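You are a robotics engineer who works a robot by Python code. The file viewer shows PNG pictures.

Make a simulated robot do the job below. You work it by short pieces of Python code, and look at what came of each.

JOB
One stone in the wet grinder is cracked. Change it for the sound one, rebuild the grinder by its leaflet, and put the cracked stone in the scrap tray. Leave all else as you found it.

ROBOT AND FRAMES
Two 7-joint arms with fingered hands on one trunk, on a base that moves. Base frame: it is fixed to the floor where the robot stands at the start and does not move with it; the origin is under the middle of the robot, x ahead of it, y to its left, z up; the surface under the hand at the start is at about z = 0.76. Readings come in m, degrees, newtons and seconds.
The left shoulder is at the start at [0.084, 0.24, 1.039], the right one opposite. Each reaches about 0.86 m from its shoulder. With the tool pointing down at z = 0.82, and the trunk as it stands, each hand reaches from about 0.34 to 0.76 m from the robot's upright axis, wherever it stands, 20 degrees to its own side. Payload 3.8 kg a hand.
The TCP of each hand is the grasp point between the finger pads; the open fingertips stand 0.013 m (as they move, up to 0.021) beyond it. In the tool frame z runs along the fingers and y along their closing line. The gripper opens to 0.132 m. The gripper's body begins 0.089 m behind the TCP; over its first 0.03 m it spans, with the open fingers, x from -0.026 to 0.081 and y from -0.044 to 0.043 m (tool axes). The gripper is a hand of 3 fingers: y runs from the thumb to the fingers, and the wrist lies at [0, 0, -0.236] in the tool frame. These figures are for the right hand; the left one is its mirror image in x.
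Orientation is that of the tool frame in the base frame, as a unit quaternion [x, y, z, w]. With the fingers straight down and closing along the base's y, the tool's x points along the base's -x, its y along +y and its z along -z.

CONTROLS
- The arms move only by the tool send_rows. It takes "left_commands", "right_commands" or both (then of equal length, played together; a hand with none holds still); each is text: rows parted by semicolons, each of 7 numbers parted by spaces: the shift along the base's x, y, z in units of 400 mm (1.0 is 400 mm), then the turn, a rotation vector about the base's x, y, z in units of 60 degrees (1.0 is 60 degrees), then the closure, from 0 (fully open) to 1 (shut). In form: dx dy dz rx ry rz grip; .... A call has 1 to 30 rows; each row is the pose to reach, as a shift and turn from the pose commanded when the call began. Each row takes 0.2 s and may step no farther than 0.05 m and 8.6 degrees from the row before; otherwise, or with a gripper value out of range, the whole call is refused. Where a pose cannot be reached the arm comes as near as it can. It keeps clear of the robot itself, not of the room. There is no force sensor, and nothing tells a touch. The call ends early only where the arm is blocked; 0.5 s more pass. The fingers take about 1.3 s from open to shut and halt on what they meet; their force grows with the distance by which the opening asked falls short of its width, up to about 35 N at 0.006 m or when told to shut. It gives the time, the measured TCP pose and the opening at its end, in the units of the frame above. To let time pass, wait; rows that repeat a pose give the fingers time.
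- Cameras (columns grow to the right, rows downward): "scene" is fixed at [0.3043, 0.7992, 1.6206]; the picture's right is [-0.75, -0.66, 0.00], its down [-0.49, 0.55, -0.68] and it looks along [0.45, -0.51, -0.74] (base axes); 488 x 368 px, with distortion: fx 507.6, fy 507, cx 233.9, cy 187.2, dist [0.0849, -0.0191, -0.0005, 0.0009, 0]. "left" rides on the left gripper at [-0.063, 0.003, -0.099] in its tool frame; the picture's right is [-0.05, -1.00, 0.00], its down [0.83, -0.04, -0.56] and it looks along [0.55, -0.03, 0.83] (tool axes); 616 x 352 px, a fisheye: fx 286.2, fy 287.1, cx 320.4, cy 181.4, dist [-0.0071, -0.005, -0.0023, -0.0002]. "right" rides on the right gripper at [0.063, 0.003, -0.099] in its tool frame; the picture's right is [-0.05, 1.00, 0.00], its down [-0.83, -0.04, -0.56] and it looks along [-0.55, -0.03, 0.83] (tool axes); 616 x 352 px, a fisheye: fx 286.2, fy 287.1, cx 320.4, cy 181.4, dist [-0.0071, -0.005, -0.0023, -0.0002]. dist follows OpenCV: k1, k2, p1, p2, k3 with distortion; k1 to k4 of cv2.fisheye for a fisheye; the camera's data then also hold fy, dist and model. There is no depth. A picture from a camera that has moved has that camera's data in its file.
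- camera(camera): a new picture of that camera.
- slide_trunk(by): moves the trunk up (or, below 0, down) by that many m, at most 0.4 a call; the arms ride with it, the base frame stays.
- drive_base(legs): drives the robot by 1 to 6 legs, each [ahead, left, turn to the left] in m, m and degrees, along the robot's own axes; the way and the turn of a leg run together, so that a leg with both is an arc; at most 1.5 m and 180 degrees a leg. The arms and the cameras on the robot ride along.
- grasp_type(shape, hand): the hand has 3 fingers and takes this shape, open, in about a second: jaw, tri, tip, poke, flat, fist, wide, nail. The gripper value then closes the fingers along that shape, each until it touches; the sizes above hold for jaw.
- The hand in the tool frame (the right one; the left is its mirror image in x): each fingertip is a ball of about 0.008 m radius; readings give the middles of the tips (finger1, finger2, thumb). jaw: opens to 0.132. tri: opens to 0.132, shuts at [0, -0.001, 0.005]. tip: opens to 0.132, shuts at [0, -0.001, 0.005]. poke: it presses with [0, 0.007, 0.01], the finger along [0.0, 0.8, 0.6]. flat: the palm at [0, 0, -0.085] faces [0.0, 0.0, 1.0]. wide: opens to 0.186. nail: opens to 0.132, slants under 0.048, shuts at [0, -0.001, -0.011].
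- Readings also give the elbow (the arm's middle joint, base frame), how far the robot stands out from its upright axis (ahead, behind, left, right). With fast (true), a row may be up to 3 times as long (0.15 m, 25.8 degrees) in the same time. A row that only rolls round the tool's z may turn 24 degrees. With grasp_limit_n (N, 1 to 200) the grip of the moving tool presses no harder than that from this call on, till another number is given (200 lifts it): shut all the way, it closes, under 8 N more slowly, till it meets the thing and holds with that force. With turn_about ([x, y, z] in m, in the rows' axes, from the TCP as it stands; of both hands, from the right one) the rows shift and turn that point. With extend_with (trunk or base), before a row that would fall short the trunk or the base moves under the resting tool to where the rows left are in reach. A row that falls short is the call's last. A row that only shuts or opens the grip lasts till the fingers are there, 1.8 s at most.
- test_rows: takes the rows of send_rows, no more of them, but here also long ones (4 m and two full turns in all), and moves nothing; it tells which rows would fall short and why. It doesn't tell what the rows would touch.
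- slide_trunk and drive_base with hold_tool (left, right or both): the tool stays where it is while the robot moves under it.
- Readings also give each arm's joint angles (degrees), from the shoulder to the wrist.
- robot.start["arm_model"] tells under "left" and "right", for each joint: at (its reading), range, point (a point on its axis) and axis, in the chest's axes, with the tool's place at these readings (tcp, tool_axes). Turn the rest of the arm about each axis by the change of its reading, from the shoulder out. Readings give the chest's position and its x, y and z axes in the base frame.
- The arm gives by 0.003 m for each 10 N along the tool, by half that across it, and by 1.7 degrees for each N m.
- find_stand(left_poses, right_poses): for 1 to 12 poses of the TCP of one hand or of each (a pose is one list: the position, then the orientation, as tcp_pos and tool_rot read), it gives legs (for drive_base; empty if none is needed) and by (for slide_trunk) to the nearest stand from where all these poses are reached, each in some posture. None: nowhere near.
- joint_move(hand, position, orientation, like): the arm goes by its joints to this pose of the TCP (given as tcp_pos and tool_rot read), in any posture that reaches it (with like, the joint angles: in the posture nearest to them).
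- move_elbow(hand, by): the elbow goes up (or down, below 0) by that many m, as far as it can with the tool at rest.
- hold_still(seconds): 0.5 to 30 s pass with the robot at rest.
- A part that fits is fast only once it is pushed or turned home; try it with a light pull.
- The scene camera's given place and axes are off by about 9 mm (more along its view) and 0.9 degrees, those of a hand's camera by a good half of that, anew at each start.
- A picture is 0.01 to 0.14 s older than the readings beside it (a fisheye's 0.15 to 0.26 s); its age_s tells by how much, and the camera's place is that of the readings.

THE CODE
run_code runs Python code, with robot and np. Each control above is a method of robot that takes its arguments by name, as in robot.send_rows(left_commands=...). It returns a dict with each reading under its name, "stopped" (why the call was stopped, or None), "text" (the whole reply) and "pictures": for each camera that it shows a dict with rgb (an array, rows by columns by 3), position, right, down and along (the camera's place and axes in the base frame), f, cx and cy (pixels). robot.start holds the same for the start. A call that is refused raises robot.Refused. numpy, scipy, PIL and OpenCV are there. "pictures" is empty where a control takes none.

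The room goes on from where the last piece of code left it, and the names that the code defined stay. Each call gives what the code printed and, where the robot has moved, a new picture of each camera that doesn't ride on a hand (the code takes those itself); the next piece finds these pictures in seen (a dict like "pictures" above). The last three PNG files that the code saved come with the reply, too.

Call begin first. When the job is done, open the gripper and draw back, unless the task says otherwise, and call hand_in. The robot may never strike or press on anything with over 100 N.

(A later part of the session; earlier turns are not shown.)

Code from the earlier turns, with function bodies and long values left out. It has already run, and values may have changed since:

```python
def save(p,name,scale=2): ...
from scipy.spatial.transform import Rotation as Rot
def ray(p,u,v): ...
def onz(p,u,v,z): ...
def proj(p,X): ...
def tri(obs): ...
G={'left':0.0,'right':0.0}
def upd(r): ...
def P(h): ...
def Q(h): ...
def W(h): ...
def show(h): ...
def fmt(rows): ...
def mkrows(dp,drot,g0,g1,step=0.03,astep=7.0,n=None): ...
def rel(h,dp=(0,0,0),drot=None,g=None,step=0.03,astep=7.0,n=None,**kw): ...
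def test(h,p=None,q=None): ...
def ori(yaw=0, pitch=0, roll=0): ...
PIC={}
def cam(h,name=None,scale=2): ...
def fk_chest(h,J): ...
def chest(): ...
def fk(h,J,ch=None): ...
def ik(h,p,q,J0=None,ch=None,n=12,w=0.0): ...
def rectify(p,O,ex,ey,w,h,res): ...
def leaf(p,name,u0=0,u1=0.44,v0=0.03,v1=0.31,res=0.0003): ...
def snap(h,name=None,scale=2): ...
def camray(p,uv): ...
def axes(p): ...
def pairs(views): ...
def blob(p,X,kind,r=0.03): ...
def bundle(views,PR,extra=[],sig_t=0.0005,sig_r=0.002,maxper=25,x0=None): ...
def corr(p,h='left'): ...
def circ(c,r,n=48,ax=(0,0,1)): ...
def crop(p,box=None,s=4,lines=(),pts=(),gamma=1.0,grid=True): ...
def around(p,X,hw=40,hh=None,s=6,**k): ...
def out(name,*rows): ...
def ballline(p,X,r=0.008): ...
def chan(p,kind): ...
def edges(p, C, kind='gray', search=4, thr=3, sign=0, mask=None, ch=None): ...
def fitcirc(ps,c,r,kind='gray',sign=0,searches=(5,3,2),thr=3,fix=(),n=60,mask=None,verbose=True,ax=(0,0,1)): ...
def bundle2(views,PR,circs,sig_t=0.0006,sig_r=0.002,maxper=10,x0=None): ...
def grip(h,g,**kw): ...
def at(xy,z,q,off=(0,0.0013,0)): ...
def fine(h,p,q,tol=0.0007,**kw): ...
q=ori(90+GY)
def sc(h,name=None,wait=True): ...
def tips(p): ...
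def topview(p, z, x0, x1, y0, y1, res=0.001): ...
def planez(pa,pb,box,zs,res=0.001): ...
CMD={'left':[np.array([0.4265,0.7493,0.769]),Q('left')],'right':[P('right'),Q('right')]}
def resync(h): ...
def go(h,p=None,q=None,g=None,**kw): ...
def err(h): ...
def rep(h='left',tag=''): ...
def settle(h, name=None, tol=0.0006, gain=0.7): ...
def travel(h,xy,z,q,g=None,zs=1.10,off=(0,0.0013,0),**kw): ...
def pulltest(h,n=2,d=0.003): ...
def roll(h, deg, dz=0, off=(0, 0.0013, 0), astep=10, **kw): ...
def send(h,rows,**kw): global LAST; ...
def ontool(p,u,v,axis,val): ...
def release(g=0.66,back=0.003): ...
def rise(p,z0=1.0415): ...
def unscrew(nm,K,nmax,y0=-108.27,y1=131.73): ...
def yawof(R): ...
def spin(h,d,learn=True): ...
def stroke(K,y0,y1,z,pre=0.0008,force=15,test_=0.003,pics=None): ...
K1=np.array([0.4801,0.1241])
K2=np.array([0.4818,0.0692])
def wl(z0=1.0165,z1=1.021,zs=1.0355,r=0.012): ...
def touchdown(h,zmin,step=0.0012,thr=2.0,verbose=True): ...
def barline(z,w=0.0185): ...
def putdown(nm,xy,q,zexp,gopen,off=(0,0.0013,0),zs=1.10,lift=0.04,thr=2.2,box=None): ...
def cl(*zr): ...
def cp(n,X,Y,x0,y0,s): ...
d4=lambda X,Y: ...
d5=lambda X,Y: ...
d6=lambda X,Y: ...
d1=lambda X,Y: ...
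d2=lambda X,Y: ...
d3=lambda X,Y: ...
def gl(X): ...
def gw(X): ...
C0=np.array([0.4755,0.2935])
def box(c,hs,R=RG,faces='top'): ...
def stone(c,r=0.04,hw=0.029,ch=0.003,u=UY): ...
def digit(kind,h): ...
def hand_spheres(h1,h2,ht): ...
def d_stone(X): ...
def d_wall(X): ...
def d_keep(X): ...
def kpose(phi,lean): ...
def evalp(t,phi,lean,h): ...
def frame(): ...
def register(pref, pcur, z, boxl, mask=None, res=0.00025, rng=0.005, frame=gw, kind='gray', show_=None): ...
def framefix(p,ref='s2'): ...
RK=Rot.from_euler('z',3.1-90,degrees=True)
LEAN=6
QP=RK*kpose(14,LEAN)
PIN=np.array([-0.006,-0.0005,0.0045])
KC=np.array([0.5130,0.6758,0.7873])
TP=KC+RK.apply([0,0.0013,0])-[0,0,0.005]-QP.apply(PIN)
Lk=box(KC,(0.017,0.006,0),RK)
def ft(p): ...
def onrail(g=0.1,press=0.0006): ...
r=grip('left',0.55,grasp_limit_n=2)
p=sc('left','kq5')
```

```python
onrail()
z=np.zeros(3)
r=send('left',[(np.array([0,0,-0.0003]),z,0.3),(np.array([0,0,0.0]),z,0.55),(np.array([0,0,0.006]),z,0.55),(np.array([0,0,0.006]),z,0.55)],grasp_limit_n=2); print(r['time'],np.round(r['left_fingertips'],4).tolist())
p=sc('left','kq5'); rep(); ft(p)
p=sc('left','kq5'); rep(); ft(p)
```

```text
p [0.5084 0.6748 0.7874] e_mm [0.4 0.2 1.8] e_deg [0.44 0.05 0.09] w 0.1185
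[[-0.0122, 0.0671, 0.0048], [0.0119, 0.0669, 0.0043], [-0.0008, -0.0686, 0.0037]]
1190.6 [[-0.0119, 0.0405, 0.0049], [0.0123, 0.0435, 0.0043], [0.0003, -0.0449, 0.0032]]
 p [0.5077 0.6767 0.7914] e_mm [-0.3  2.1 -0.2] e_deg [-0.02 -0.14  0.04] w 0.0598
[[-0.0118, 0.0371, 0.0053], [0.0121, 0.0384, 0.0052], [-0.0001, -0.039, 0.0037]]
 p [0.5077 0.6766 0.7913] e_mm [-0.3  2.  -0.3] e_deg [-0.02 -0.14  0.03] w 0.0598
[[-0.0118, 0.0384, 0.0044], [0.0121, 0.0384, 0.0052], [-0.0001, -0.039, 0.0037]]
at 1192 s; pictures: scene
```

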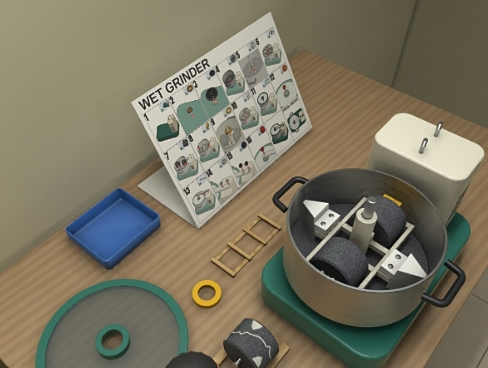

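```python
go('left',TP+[0,0,0.012],QP,step=0.006); grip('left',0.1); go('left',TP+[0,0,0.06],QP)
OB=(0.012,0.042,0)
travel('left',C0,1.05,q,zs=1.06,off=OB); settle('left'); go('left',at(C0,1.023,q,OB),q,step=0.01); p=sc('left','sh0'); rep(); ft(p); a=crop(p,(100,80,520,300),2)
r=grip('left',0.55,grasp_limit_n=3); print(np.round(r['left_fingertips'],4).tolist()); p=sc('left','sh1'); rep(); ft(p); b=crop(p,(100,80,520,300),2)
rel('left',(-0.012,0,0.003),step=0.006); p=sc('left'); rep(); ft(p)
rel('left',(0,0,0.03)); p=sc('left','sh2'); rep(); ft(p); c=crop(p,(100,80,520,300),2)
out('o1',[a,b],[c])
```

```text
p [0.518  0.3072 1.0223] e_mm [ 0.9  0.4 -0.7] e_deg [-0.05 -0.05 -0.11] w 0.1181
[[-0.0124, 0.0676, 0.0052], [0.0114, 0.0672, 0.0063], [-0.0001, -0.0687, 0.0035]]
[[-0.0121, 0.0302, 0.0044], [0.0125, 0.0533, 0.005], [0.0002, -0.0373, 0.0034]]
 p [0.5165 0.3064 1.0225] e_mm [-0.6 -0.3 -0.5] e_deg [-0.07 -0.05 -0.14] w 0.0621
[[-0.0121, 0.0302, 0.0044], [0.0125, 0.0533, 0.005], [0.0002, -0.0373, 0.0034]]
 p [0.5031 0.3066 1.0257] e_mm [-2.1 -0.2 -0.3] e_deg [-0.14  0.05 -0.26] w 0.0593
[[-0.0124, 0.0375, 0.005], [0.0115, 0.0389, 0.0045], [0.0002, -0.0379, 0.0041]]
 p [0.5038 0.3077 1.0558] e_mm [-1.3  0.9 -0.2] e_deg [-0.02 -0.03 -0.09] w 0.0584
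[[-0.0124, 0.0375, 0.005], [0.0122, 0.0368, 0.006], [0.0002, -0.0379, 0.0041]]
at 1209 s; pictures: scene, o1.png
```

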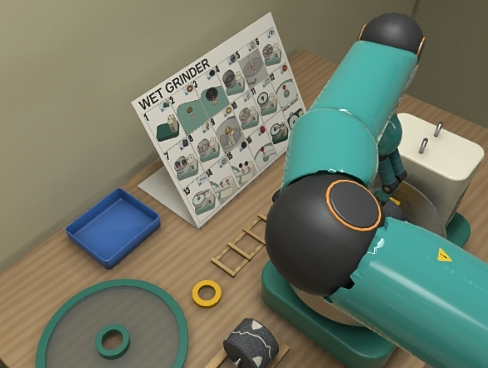

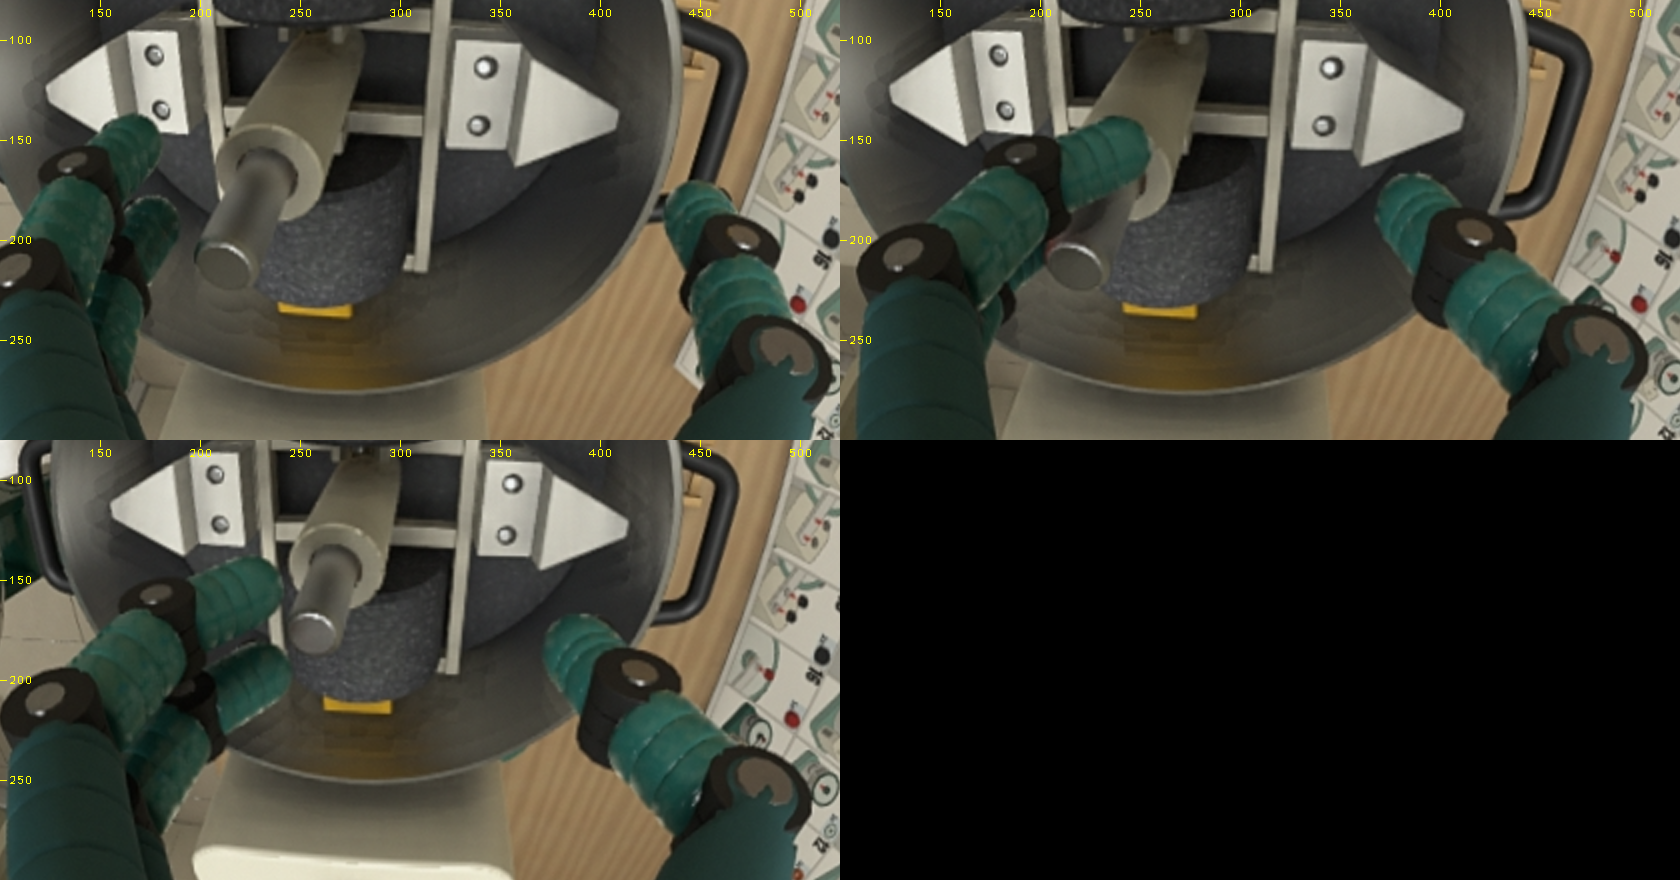

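```python
rel('left',(0,0,0.04)); ims=[]
for shp in ('tip','tri','poke','nail'):
    r=upd(robot.grasp_type(shape=shp,hand='left')); G['left']=0; print(shp,0,np.round(r['left_fingertips'],3).tolist())
    row=[]
    for g in (0.6,0.8,1.0):
        r=grip('left',g,grasp_limit_n=10); print(shp,g,np.round(r['left_fingertips'],3).tolist(),W('left'))
        if g==0.8: ims.append(crop(sc('left'),(100,80,520,340),1.6))
r=upd(robot.grasp_type(shape='jaw',hand='left')); G['left']=0
out('o1',ims[:2],ims[2:])
```

```text
tip 0 [[-0.012, 0.071, 0.006], [0.012, 0.073, 0.005], [0.0, -0.072, 0.006]]
tip 0.6 [[-0.012, 0.034, 0.005], [0.012, 0.033, 0.006], [-0.0, -0.035, 0.004]] 0.0517
tip 0.8 [[-0.012, 0.02, 0.006], [0.012, 0.021, 0.005], [-0.0, -0.022, 0.004]] 0.0256
tip 1.0 [[-0.012, 0.004, 0.005], [0.012, 0.004, 0.004], [0.0, -0.003, 0.004]] 0.0002
tri 0 [[-0.013, 0.068, 0.008], [0.012, 0.068, 0.008], [-0.0, -0.069, 0.007]]
tri 0.6 [[-0.012, 0.033, 0.004], [0.012, 0.034, 0.004], [0.0, -0.034, 0.004]] 0.0523
tri 0.8 [[-0.012, 0.021, 0.004], [0.012, 0.021, 0.005], [0.0, -0.021, 0.004]] 0.0275
tri 1.0 [[-0.012, 0.004, 0.005], [0.012, 0.004, 0.004], [0.0, -0.003, 0.003]] 0.0
poke 0 [[-0.012, 0.015, -0.018], [0.013, 0.014, -0.018], [-0.0, 0.027, -0.014]]
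poke 0.6 [[-0.012, 0.017, -0.02], [0.012, 0.015, -0.02], [-0.001, 0.027, -0.016]] 0.0
poke 0.8 [[-0.012, 0.017, -0.02], [0.012, 0.015, -0.02], [-0.001, 0.027, -0.016]] 0.0
poke 1.0 [[-0.012, 0.017, -0.02], [0.012, 0.015, -0.02], [-0.001, 0.027, -0.016]] 0.0
nail 0 [[-0.012, 0.071, 0.006], [0.012, 0.068, 0.006], [0.0, -0.068, 0.008]]
nail 0.6 [[-0.012, 0.034, -0.008], [0.012, 0.034, -0.008], [-0.001, -0.035, -0.008]] 0.0526
nail 0.8 [[-0.012, 0.021, -0.011], [0.012, 0.021, -0.01], [-0.0, -0.022, -0.011]] 0.0271
nail 1.0 [[-0.012, 0.002, -0.012], [0.012, 0.002, -0.012], [0.0, -0.006, -0.013]] 0.0
at 1245 s; pictures: scene, o1.png
```

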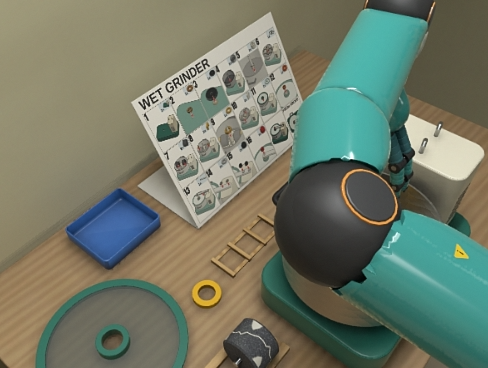

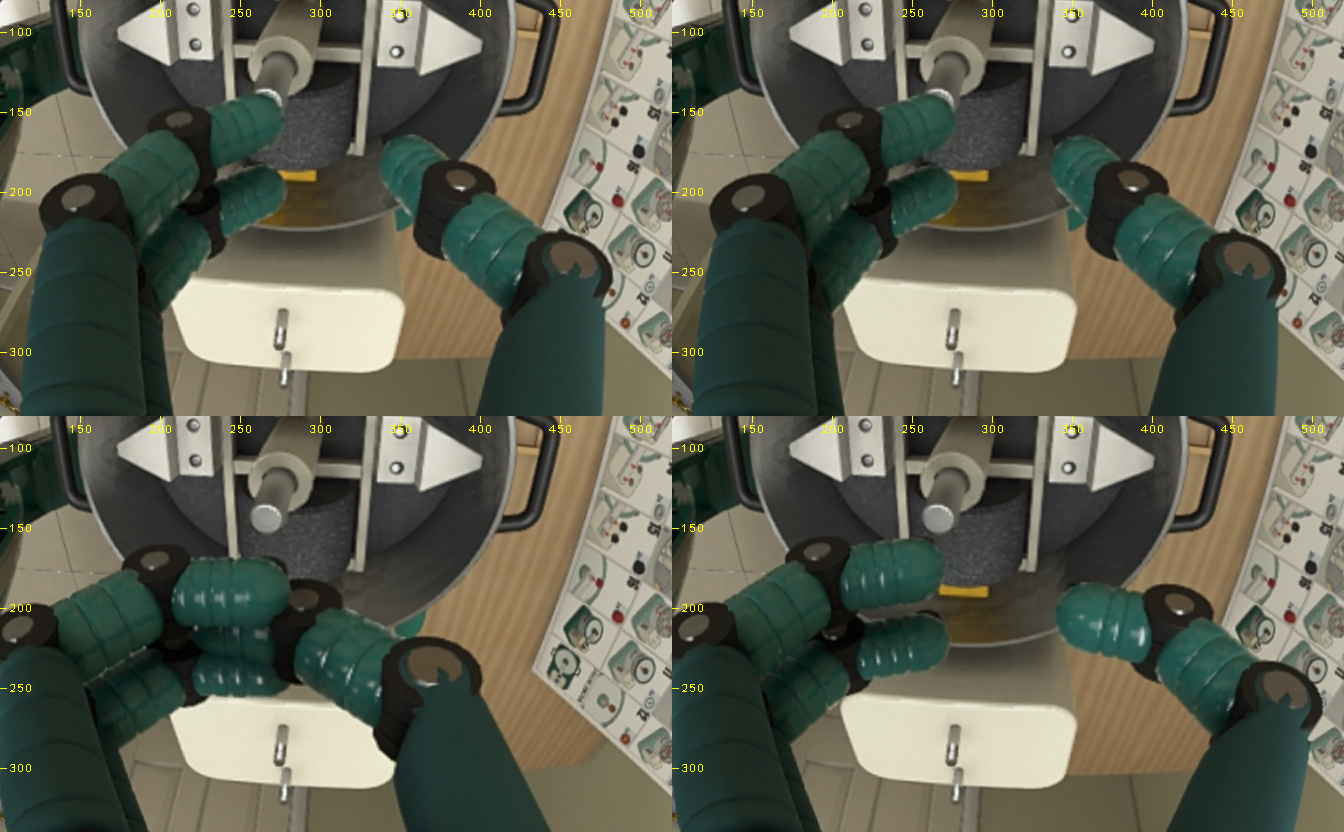

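```python
p=sc('left','hs0')
HZ=1.0065
RKH=Rot.from_euler('z',-89,degrees=True)
QH=RKH*kpose(14,8); print(yawof(QH))
for yaw in (0,15,30,45):
    Rk=Rot.from_euler('z',yaw-104,degrees=True); Qh=Rk*kpose(14,8)
    print(yaw,test('left',[0.505,0.085,1.034],Qh))
for uv in [(207,264),(350,270),(345,305),(225,303),(280,259),(280,311)]: print(uv,onz(p,*uv,HZ).round(4))
out('o1',crop(p,(170,220,400,340),6,pts=[[*K1,HZ],[*K2,HZ],[*K1,1.0355],[*K2,1.0355]]))
```

```text
14.86903729495696
every row is in reach
left fingertips at the last pose, as now bent (base frame): [[0.519, 0.158, 1.027], [0.495, 0.158, 1.024], [0.507, 0.008, 1.032]]
0 {'stopped': None, 'text': 'every row is in reach\nleft fingertips at the last pose, as now bent (base frame): [[0.519, 0.158, 1.027], [0.495, 0.158, 1.024], [0.507, 0.008, 1.032]]', 'every row is in reach': '', 'left fingertips at the last pose, as now bent (base frame)': [[0.519, 0.158, 1.027], [0.495, 0.158, 1.024], [0.507, 0.008, 1.032]], 'pictures': {}}
every row is in reach
left fingertips at the last pose, as now bent (base frame): [[0.499, 0.159, 1.027], [0.476, 0.153, 1.024], [0.526, 0.011, 1.032]]
15 {'stopped': None, 'text': 'every row is in reach\nleft fingertips at the last pose, as now bent (base frame): [[0.499, 0.159, 1.027], [0.476, 0.153, 1.024], [0.526, 0.011, 1.032]]', 'every row is in reach': '', 'left fingertips at the last pose, as now bent (base frame)': [[0.499, 0.159, 1.027], [0.476, 0.153, 1.024], [0.526, 0.011, 1.032]], 'pictures': {}}
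every row is in reach
left fingertips at the last pose, as now bent (base frame): [[0.48, 0.155, 1.027], [0.46, 0.143, 1.024], [0.545, 0.019, 1.032]]
30 {'stopped': None, 'text': 'every row is in reach\nleft fingertips at the last pose, as now bent (base frame): [[0.48, 0.155, 1.027], [0.46, 0.143, 1.024], [0.545, 0.019, 1.032]]', 'every row is in reach': '', 'left fingertips at the last pose, as now bent (base frame)': [[0.48, 0.155, 1.027], [0.46, 0.143, 1.024], [0.545, 0.019, 1.032]], 'pictures': {}}
every row is in reach
left fingertips at the last pose, as now bent (base frame): [[0.463, 0.146, 1.027], [0.446, 0.129, 1.024], [0.56, 0.031, 1.032]]
45 {'stopped': None, 'text': 'every row is in reach\nleft fingertips at the last pose, as now bent (base frame): [[0.463, 0.146, 1.027], [0.446, 0.129, 1.024], [0.56, 0.031, 1.032]]', 'every row is in reach': '', 'left fingertips at the last pose, as now bent (base frame)': [[0.463, 0.146, 1.027], [0.446, 0.129, 1.024], [0.56, 0.031, 1.032]], 'pictures': {}}
(207, 264) [0.4016 0.1307 1.0065]
(350, 270) [0.5587 0.141  1.0065]
(345, 305) [0.5645 0.0694 1.0065]
(225, 303) [0.4103 0.051  1.0065]
(280, 259) [0.4844 0.1526 1.0065]
(280, 311) [0.4831 0.046  1.0065]
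at 1245 s; pictures: scene, o1.png
```

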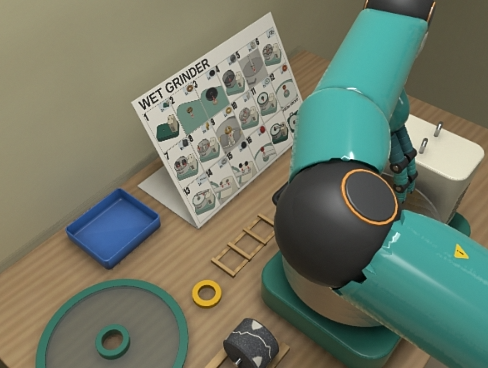

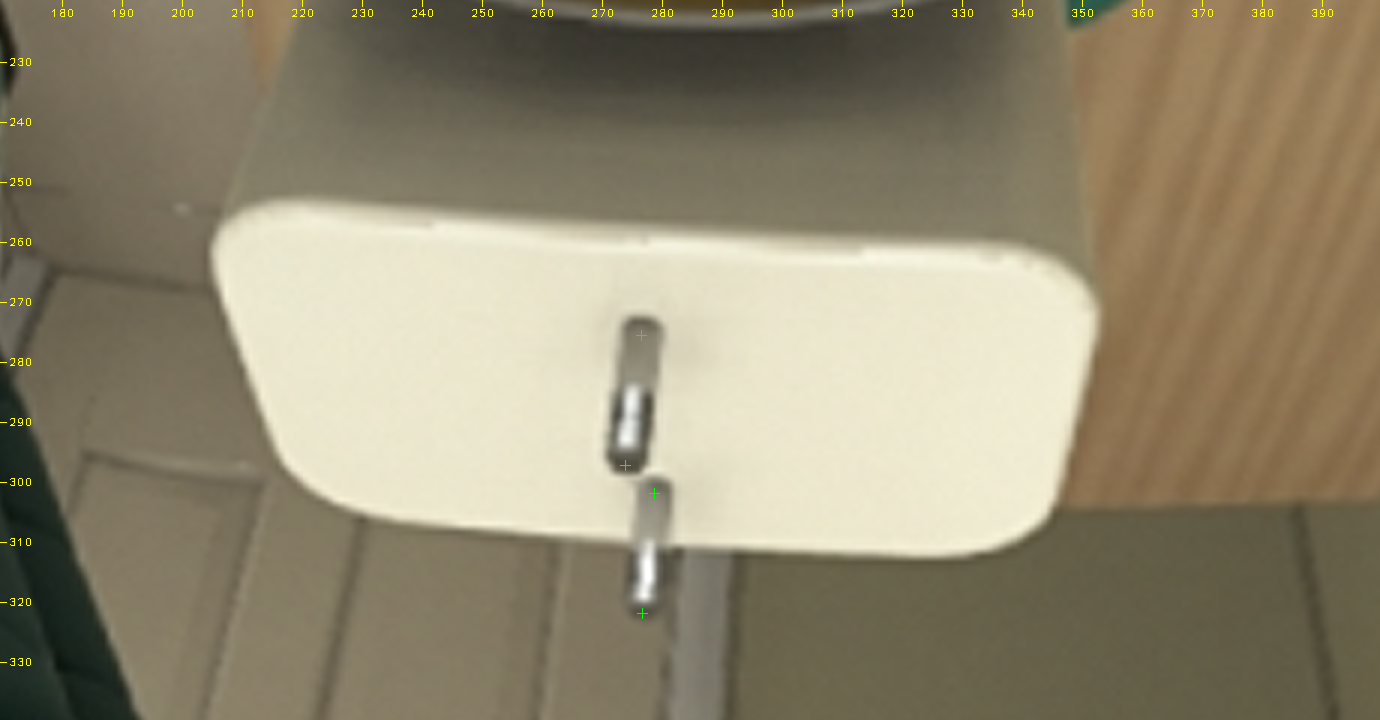

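```python
QP0=RK*kpose(14,-2)
TP0=KC+RK.apply([0,0.0003,0])-[0,0,0.0055]-QP0.apply(PIN); print(TP0)
go('left',[0.505,0.674,1.08],QP0,g=0.58); go('left',TP0+[0,0,0.04],QP0); settle('left'); go('left',TP0+[0,0,0.003],QP0,step=0.012); settle('left'); go('left',TP0,QP0); p=settle('left','kr0'); rep(); ft(p)
pin=[p['tcp']+p['rot'].apply(v) for v in([-0.012,0.0235,0.005],[0,-0.0245,0.004])]
out('o1',crop(p,(200,100,420,260),6,lines=Lk+ballline(p,pin[0])+ballline(p,pin[1]) if isinstance(ballline(p,pin[0]),list) else Lk+[ballline(p,pin[0]),ballline(p,pin[1])],gamma=0.8))
```

```text
[0.5076 0.6745 0.7865]
 p [0.5074 0.6754 0.7869] e_mm [-0.1  0.9  0.3] e_deg [-0.06 -0.09  0.12] w 0.0558
[[-0.0118, 0.0367, 0.005], [0.0122, 0.0364, 0.0053], [0.0006, -0.0368, 0.0043]]
at 1256 s; pictures: scene, o1.png
```

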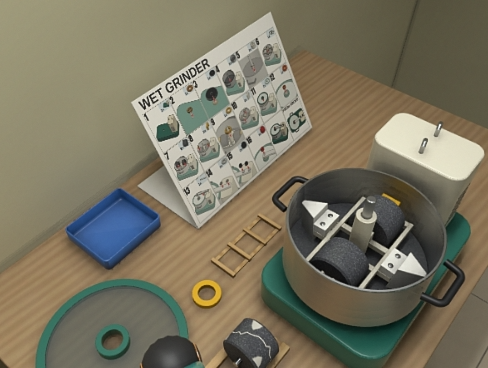

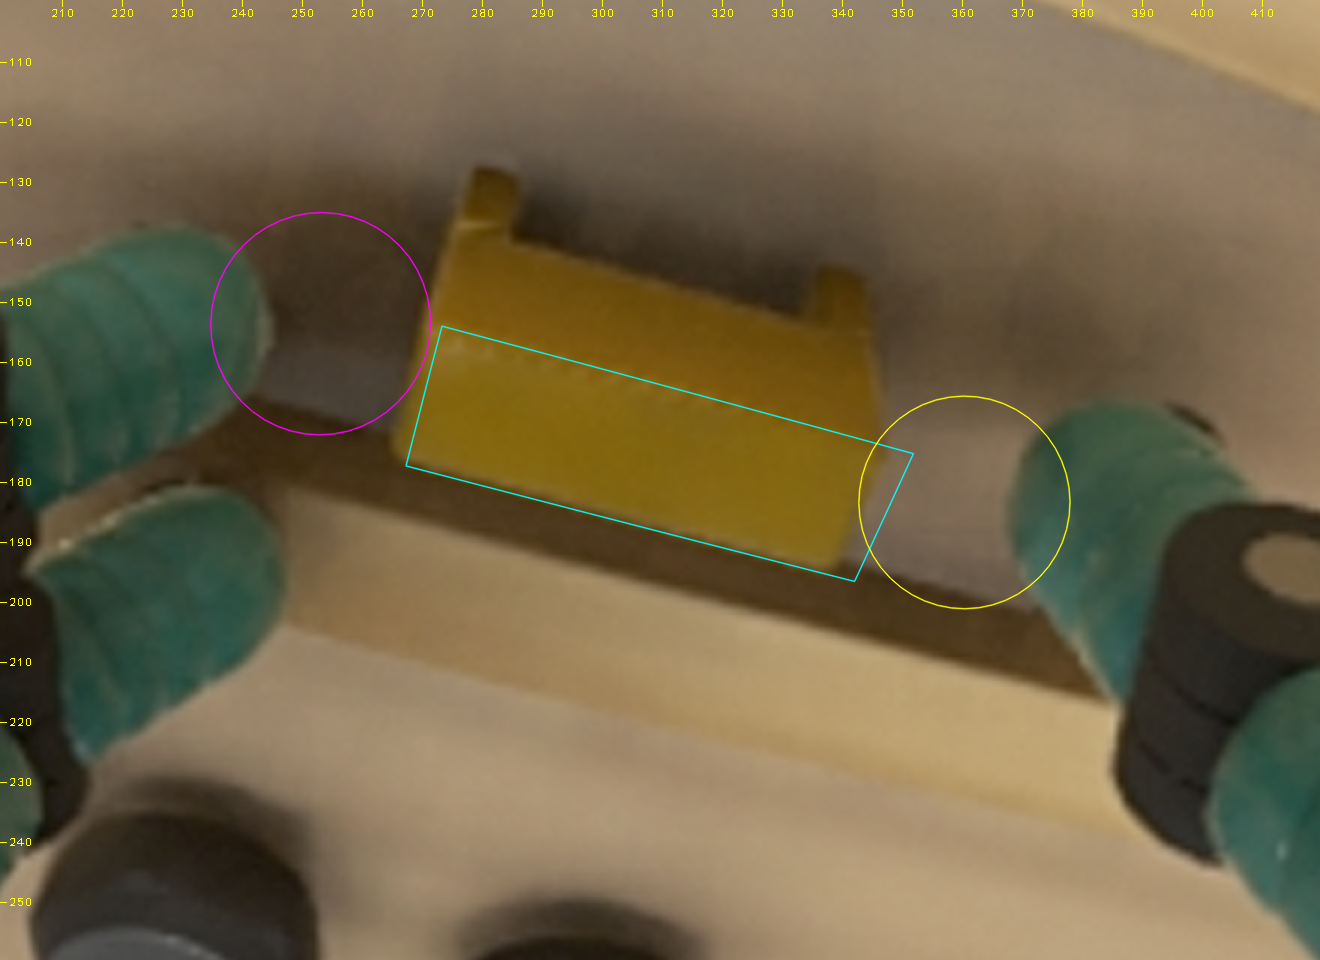

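```python
r=grip('left',1.0,grasp_limit_n=6); p=sc('left','kr1'); rep(); ft(p); a=crop(p,(200,100,420,260),3.5,gamma=0.8)
p=sc('left','kr1'); ft(p)
r=grip('left',1.0,grasp_limit_n=12); p=sc('left','kr2'); rep(); ft(p); b=crop(p,(200,100,420,260),3.5,gamma=0.8)
out('o1',[a,b])
```

```text
p [0.5074 0.6755 0.7869] e_mm [-0.1  1.   0.4] e_deg [-0.06 -0.09  0.13] w 0.0216
[[-0.012, 0.0238, 0.0047], [0.0117, 0.0031, 0.0041], [0.0, -0.0235, 0.0042]]
[[-0.0119, 0.0227, 0.006], [0.0117, 0.0015, 0.0028], [0.0, -0.0235, 0.0042]]
 p [0.5074 0.6755 0.7869] e_mm [-0.1  1.   0.4] e_deg [-0.06 -0.1   0.13] w 0.0189
[[-0.0117, 0.0243, 0.0054], [0.0126, -0.0035, 0.0009], [-0.0002, -0.0217, 0.0028]]
at 1261 s; pictures: scene, o1.png
```

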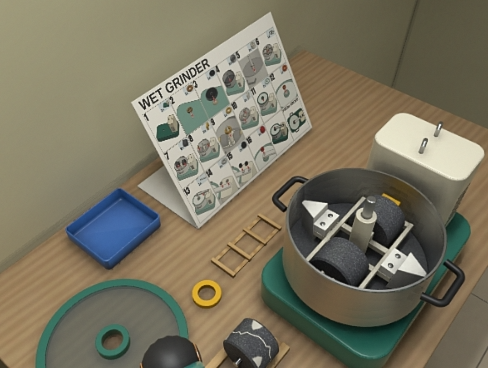

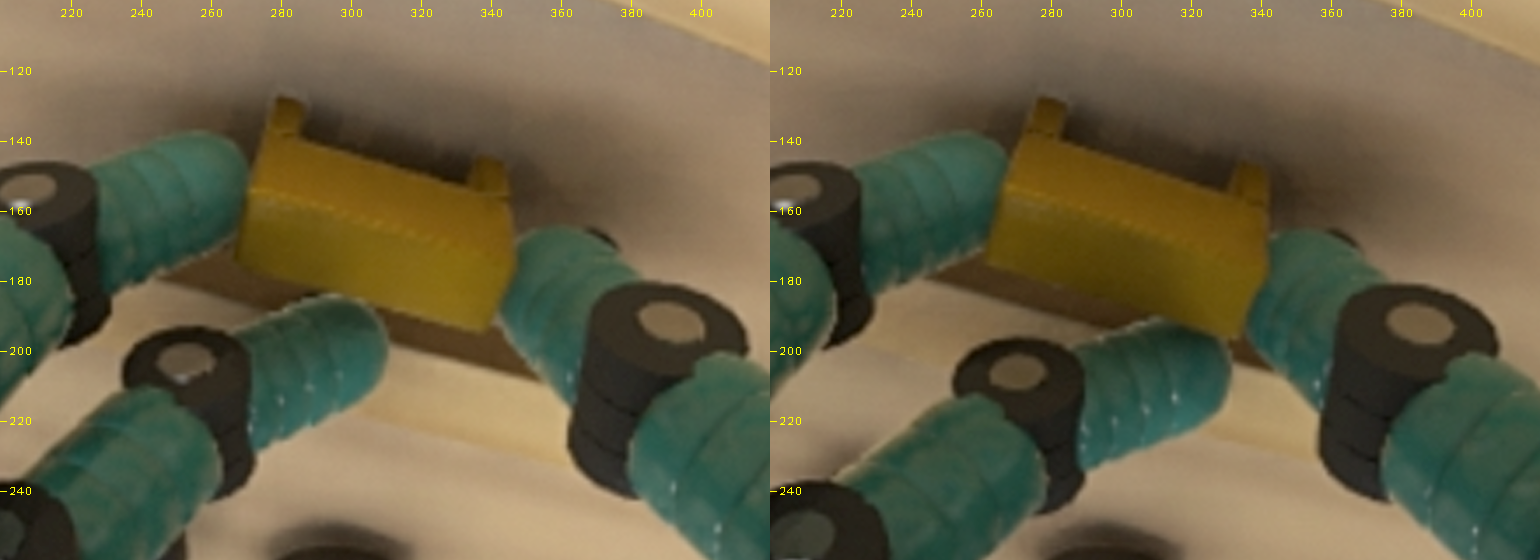

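```python
rel('left',(0,0,0.004)); p=sc('left','kr3'); rep(); ft(p); a=crop(p,(200,100,420,260),3.5,gamma=0.8)
rel('left',(0,0,0.008),step=0.004); p=sc('left'); p=sc('left','kr4'); rep(); ft(p); b=crop(p,(200,100,420,260),3.5,gamma=0.8)
out('o1',[a,b],crop(p,(250,110,370,210),10,gamma=0.8))
```

```text
p [0.5078 0.6749 0.7913] e_mm [0.2 0.3 0.8] e_deg [-0.08 -0.08  0.14] w 0.0188
[[-0.0117, 0.0243, 0.0054], [0.0126, -0.0035, 0.0009], [-0.0002, -0.0217, 0.0028]]
 p [0.5073 0.6738 0.7999] e_mm [-0.2 -0.7  1.4] e_deg [-0.09 -0.08  0.14] w 0.0188
[[-0.0117, 0.0243, 0.0054], [0.0126, -0.0035, 0.0009], [-0.0002, -0.0217, 0.0028]]
at 1264 s; pictures: scene, o1.png
```

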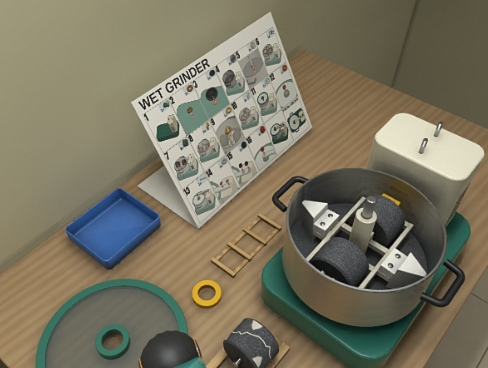

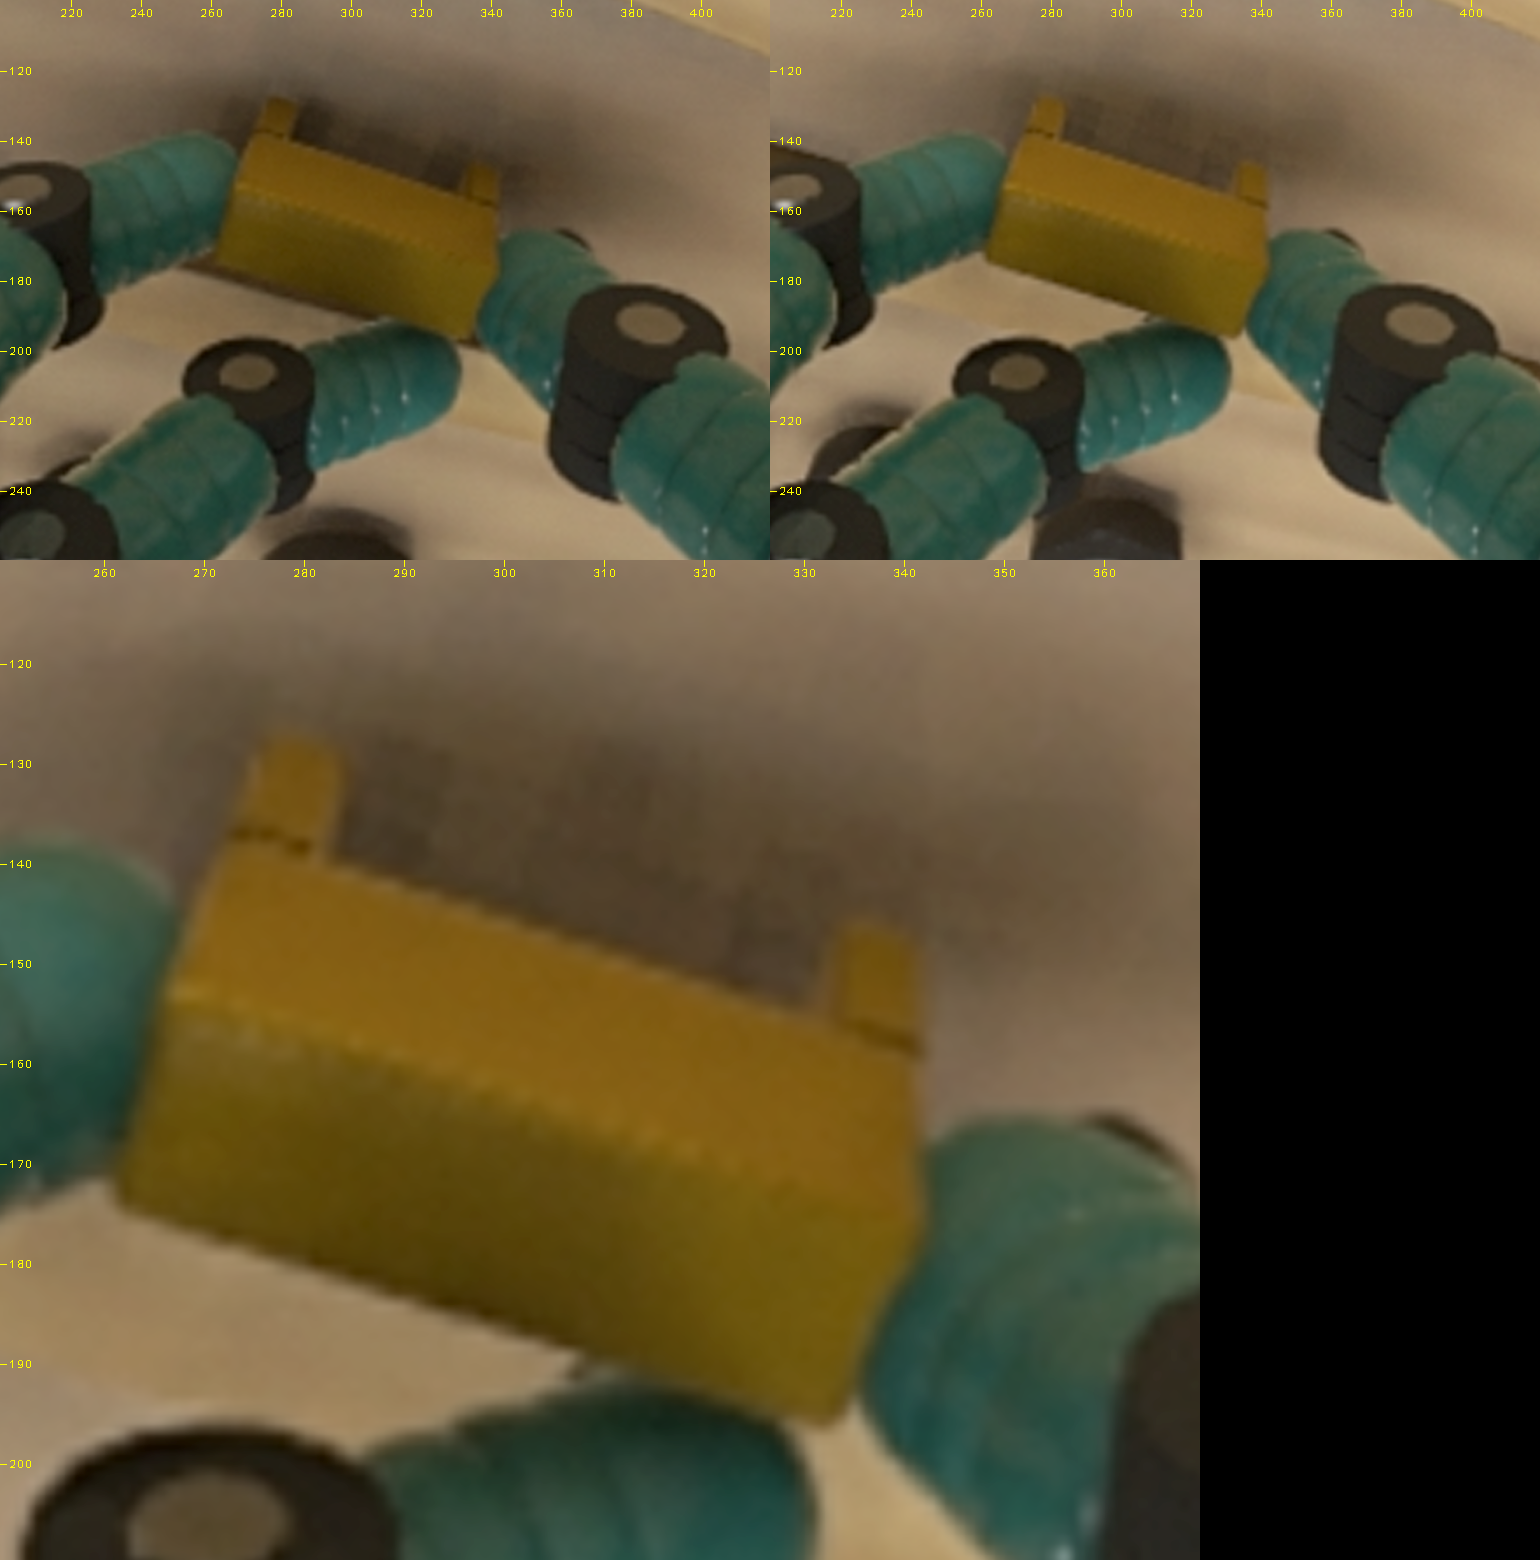

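```python
from scipy.optimize import least_squares
KH=0.026
KP=np.array([[-0.017,0.006,0],[0.017,0.006,0],[0.017,-0.006,0],[-0.017,-0.006,0],[-0.017,0.006,-KH],[0.017,0.006,-KH]])
def kfit(p,uvs,c0,R0,idx=None,wz=None):
    pts=KP if idx is None else KP[idx]
    def f(x):
        R=R0*Rot.from_rotvec(x[3:]); X=c0+x[:3]+R.apply(pts)
        return np.r_[(proj(p,X)-np.array(uvs)).ravel(),x[:3]*300,x[3:]*3]
    s=least_squares(f,np.zeros(6)); print('res',f(s.x)[:-6].round(1),'d',(s.x[:3]*1000).round(1),np.degrees(s.x[3:]).round(1))
    return c0+s.x[:3],R0*Rot.from_rotvec(s.x[3:])
def kbox(c,R): return box(c-R.apply([0,0,KH/2]),(0.017,0.006,KH/2),R,faces='both')
p=PIC['kr4']
c,R=kfit(p,[(266,152.5),(342.5,175.5),(333,196.5),(260.7,174.3),(276.3,126.5),(341,146)],KC+[0,0,0.013],RK)
KT=(p['rot'].inv().apply(c-p['tcp']),p['rot'].inv()*R); print(KT[0])
c_,R_=kfit(PIC['kr0'],[(271.3,154.5),(347.3,174.5),(338.5,195),(264.5,176.5),(278.5,127.5),(343,145.5)],KC,RK)
```

```text
res [ 0.1 -0.1  0.2 -0.   0.1 -0.4 -0.5  0.5  0.1 -0.3  0.1  0.4] d [-2.4  1.4 -2.2] [ 0.7 -1.7 -1. ]
[-0.0042  0.0023  0.0017]
res [-0.4 -0.4  0.4  0.  -0.3  0.3  0.6  0.3 -0.3 -0.1  0.1 -0. ] d [-1.8  0.8 -2.4] [ 0.2  0.7 -0.2]
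at 1264 s; pictures: none, as the robot has not moved
```

```python
ct=KC+(c-c_); Rt=RK*(R_.inv()*R)
KT=(p['rot'].inv().apply(ct-p['tcp']),p['rot'].inv()*Rt); print(KT[0])
RKH=Rot.from_euler('z',30-104,degrees=True); Q2=RKH*kpose(14,8)
T2=np.array([*K1,0])-Q2.apply([0.012,0.047,0.005]); KCH=T2+Q2.apply(PIN)-RKH.apply([0,0.0015,0]); KCH[2]=HZ+KH; print(KCH)
Qd=RKH*KT[1].inv(); Td=KCH-Qd.apply(KT[0]); print(Td,yawof(Qd))
go('left',[*CMD['left'][0][:2],1.10],step=0.025)
go('left',[Td[0],Td[1],1.10],Qd,step=0.03); go('left',Td+[0,0,0.012],Qd,step=0.015); p=settle('left','kh0'); rep(); ft(p)
out('o1',crop(p,(140,60,480,300),4,lines=kbox(KCH,RKH),gamma=0.9))
```

```text
[-0.0057  0.001  -0.0008]
[0.5177 0.0915 1.0325]
[0.5133 0.0878 1.0318] 30.913434700032106
 p [0.5149 0.0875 1.0442] e_mm [ 1.6 -0.2  0.4] e_deg [-0.22 -0.02 -0.04] w 0.0156
[[-0.012, 0.0227, 0.0062], [0.012, -0.0055, 0.001], [0.0001, -0.0216, 0.0034]]
at 1274 s; pictures: scene, o1.png
```

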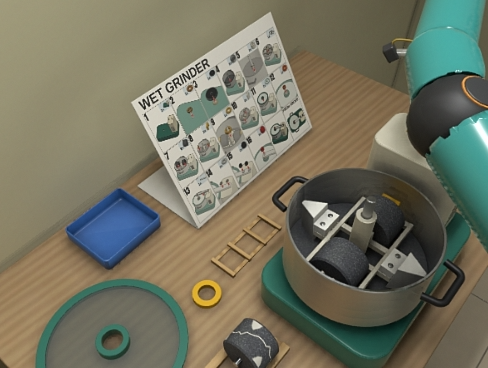

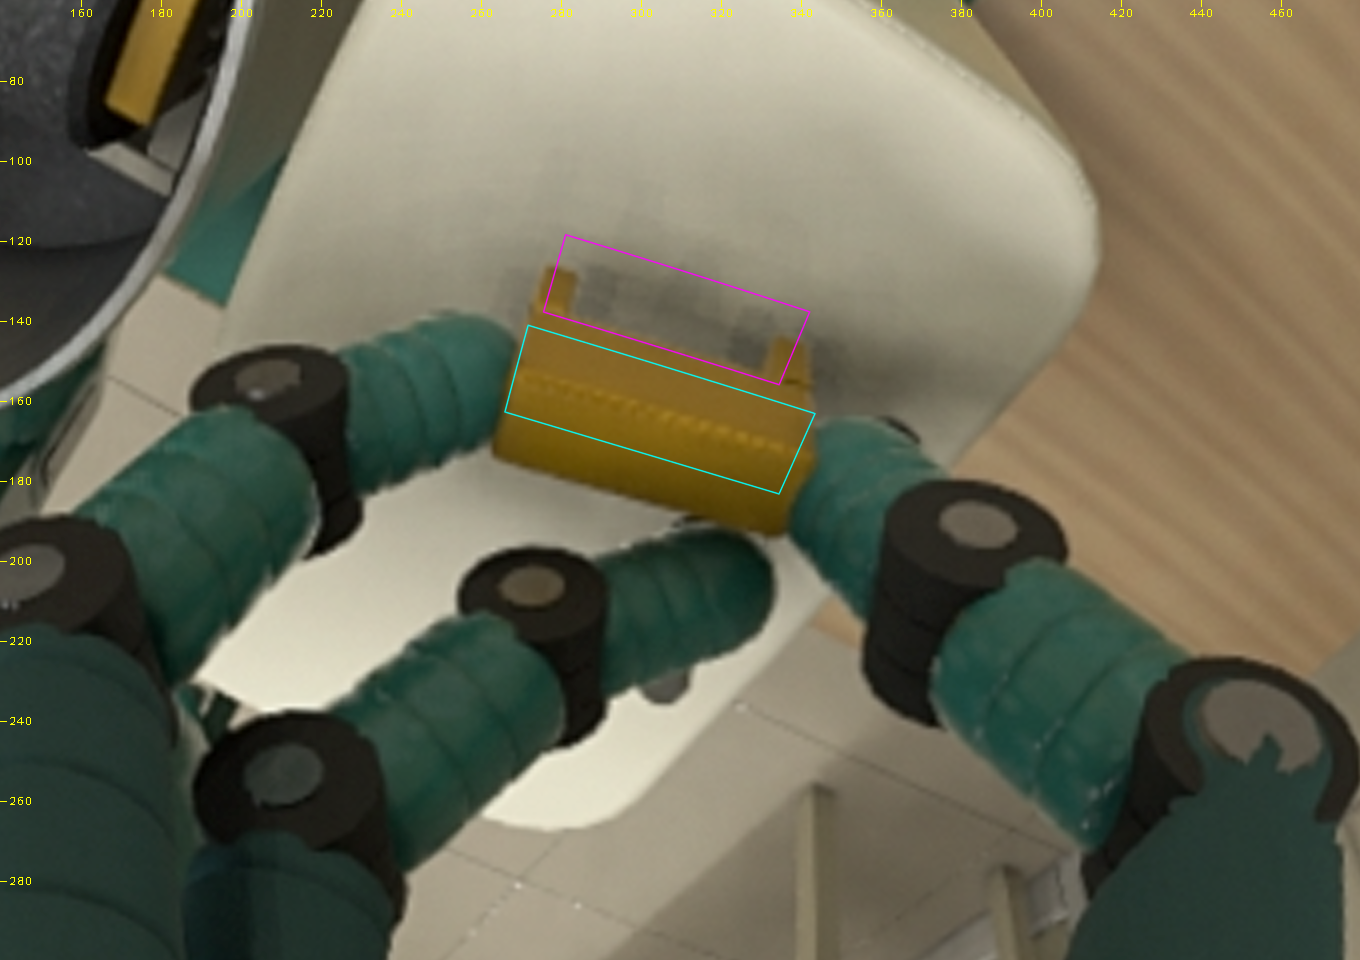

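```python
go('left',Td+[-0.0008,0,0.003],Qd,step=0.005)
e=touchdown('left',Td[2]-0.005,step=0.001,thr=1.6); 
p=sc('left','kh1'); rep(); a=crop(p,(200,100,420,260),3.5,gamma=0.9,lines=kbox(KCH,RKH))
out('o1',a)
```

```text
touch [(1.0357, 1.9), (1.0338, 1.0), (1.0324, 0.6), (1.032, 1.2), (1.0309, 1.1), (1.0304, 1.6)]
 p [0.5125 0.0882 1.0304] e_mm [0.1 0.4 1.6] e_deg [-0.15  0.02 -0.16] w 0.0162
at 1281 s; pictures: scene, o1.png
```

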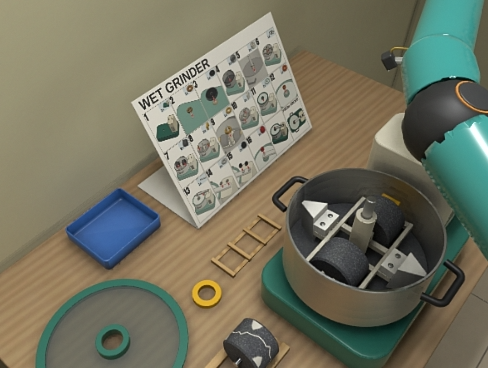

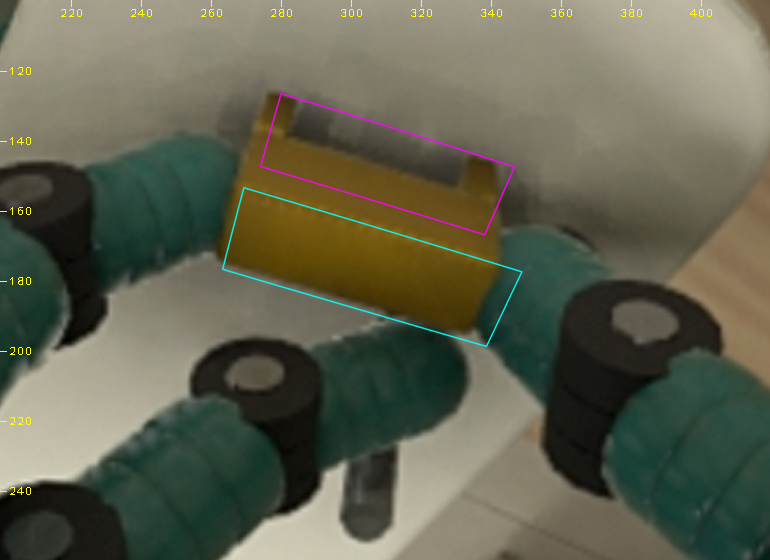

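```python
for i in range(2):
    rel('left',(0,0,-0.0008)); p=sc('left','kh1'); rep()
out('o1',crop(p,(200,100,420,260),3.5,gamma=0.9))
```

```text
p [0.5125 0.0882 1.0305] e_mm [0.1 0.4 2.5] e_deg [-0.15  0.02 -0.16] w 0.0162
 p [0.5128 0.0871 1.0296] e_mm [ 0.4 -0.7  2.4] e_deg [-0.25 -0.05 -0.04] w 0.0163
at 1283 s; pictures: scene, o1.png
```

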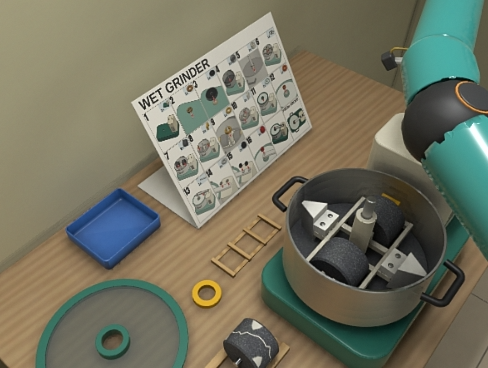

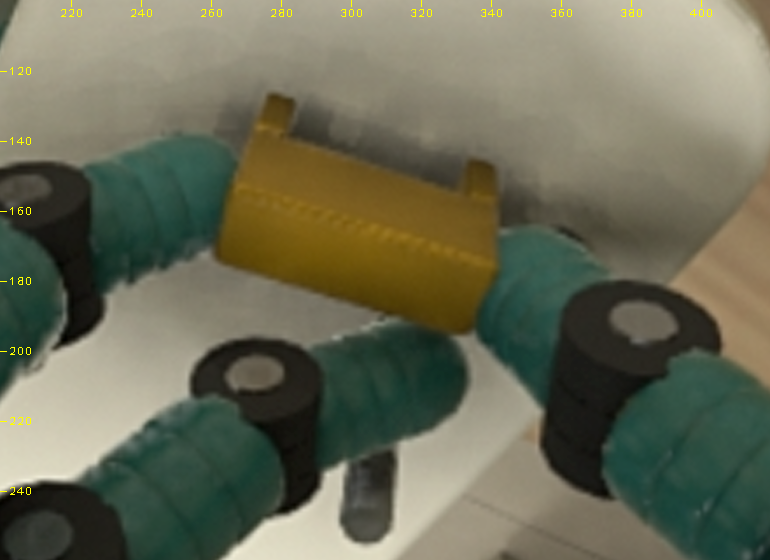

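```python
rel('left',(0,0,0.0012)); grip('left',0.70); p=sc('left','kh2'); rep(); ft(p); a=crop(p,(200,100,420,260),3.5,gamma=0.9)
rel('left',(0,0,0.03),step=0.008); p=sc('left','kh3'); b=crop(p,(200,80,420,240),3.5,gamma=0.9,lines=kbox(KCH,RKH))
out('o1',[a,b])
```

```text
p [0.5128 0.087  1.0297] e_mm [ 0.4 -0.8  1.2] e_deg [-0.17  0.05  0.01] w 0.0396
[[-0.0125, 0.0284, 0.0049], [0.0122, 0.0266, 0.0049], [0.0003, -0.0286, 0.0038]]
at 1287 s; pictures: scene, o1.png
```

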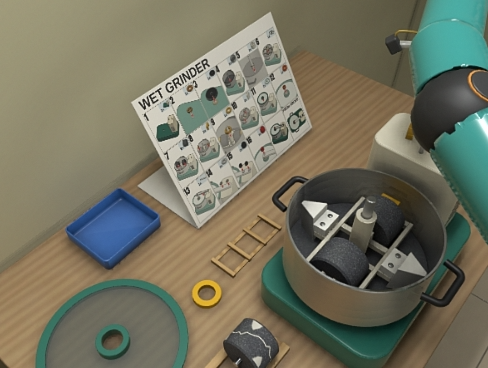

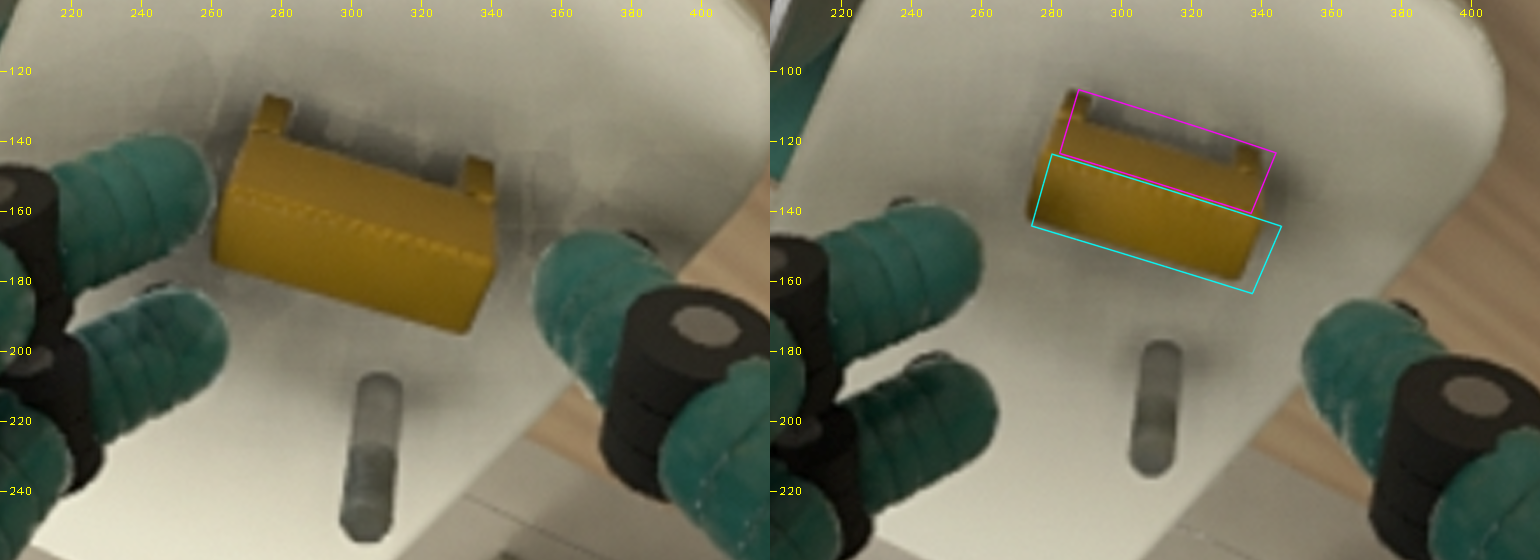

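```python
T2=KCH+RKH.apply([0,0.0015,0])-[0,0,0.007]-Q2.apply(PIN)
go('left',T2+[0,0,0.03],Q2,g=0.03); pa=settle('left','kh4'); rep()
go('left',T2+RKH.apply([0,0.045,0])+[0,0,0.03],RKH*kpose(14,-8)); pb=settle('left','kh5'); rep()
go('left',T2+[0,0,0.03],Q2); 
SL=[circ([*K,z],0.004) for K in (K1,K2) for z in(HZ,1.0355)]
out('o1',crop(pa,(190,90,380,230),7,lines=kbox(KCH,RKH)+SL),crop(pb,(190,130,380,270),7,lines=kbox(KCH,RKH)+SL))
```

```text
p [0.5127 0.0892 1.0596] e_mm [-0.4  0.1  0.5] e_deg [ 0.11  0.08 -0.06] w 0.1276
 p [0.5564 0.1011 1.0584] e_mm [ 0.  -0.5 -0.7] e_deg [ 0.1  -0.18 -0.07] w 0.1276
at 1293 s; pictures: scene, o1.png
```

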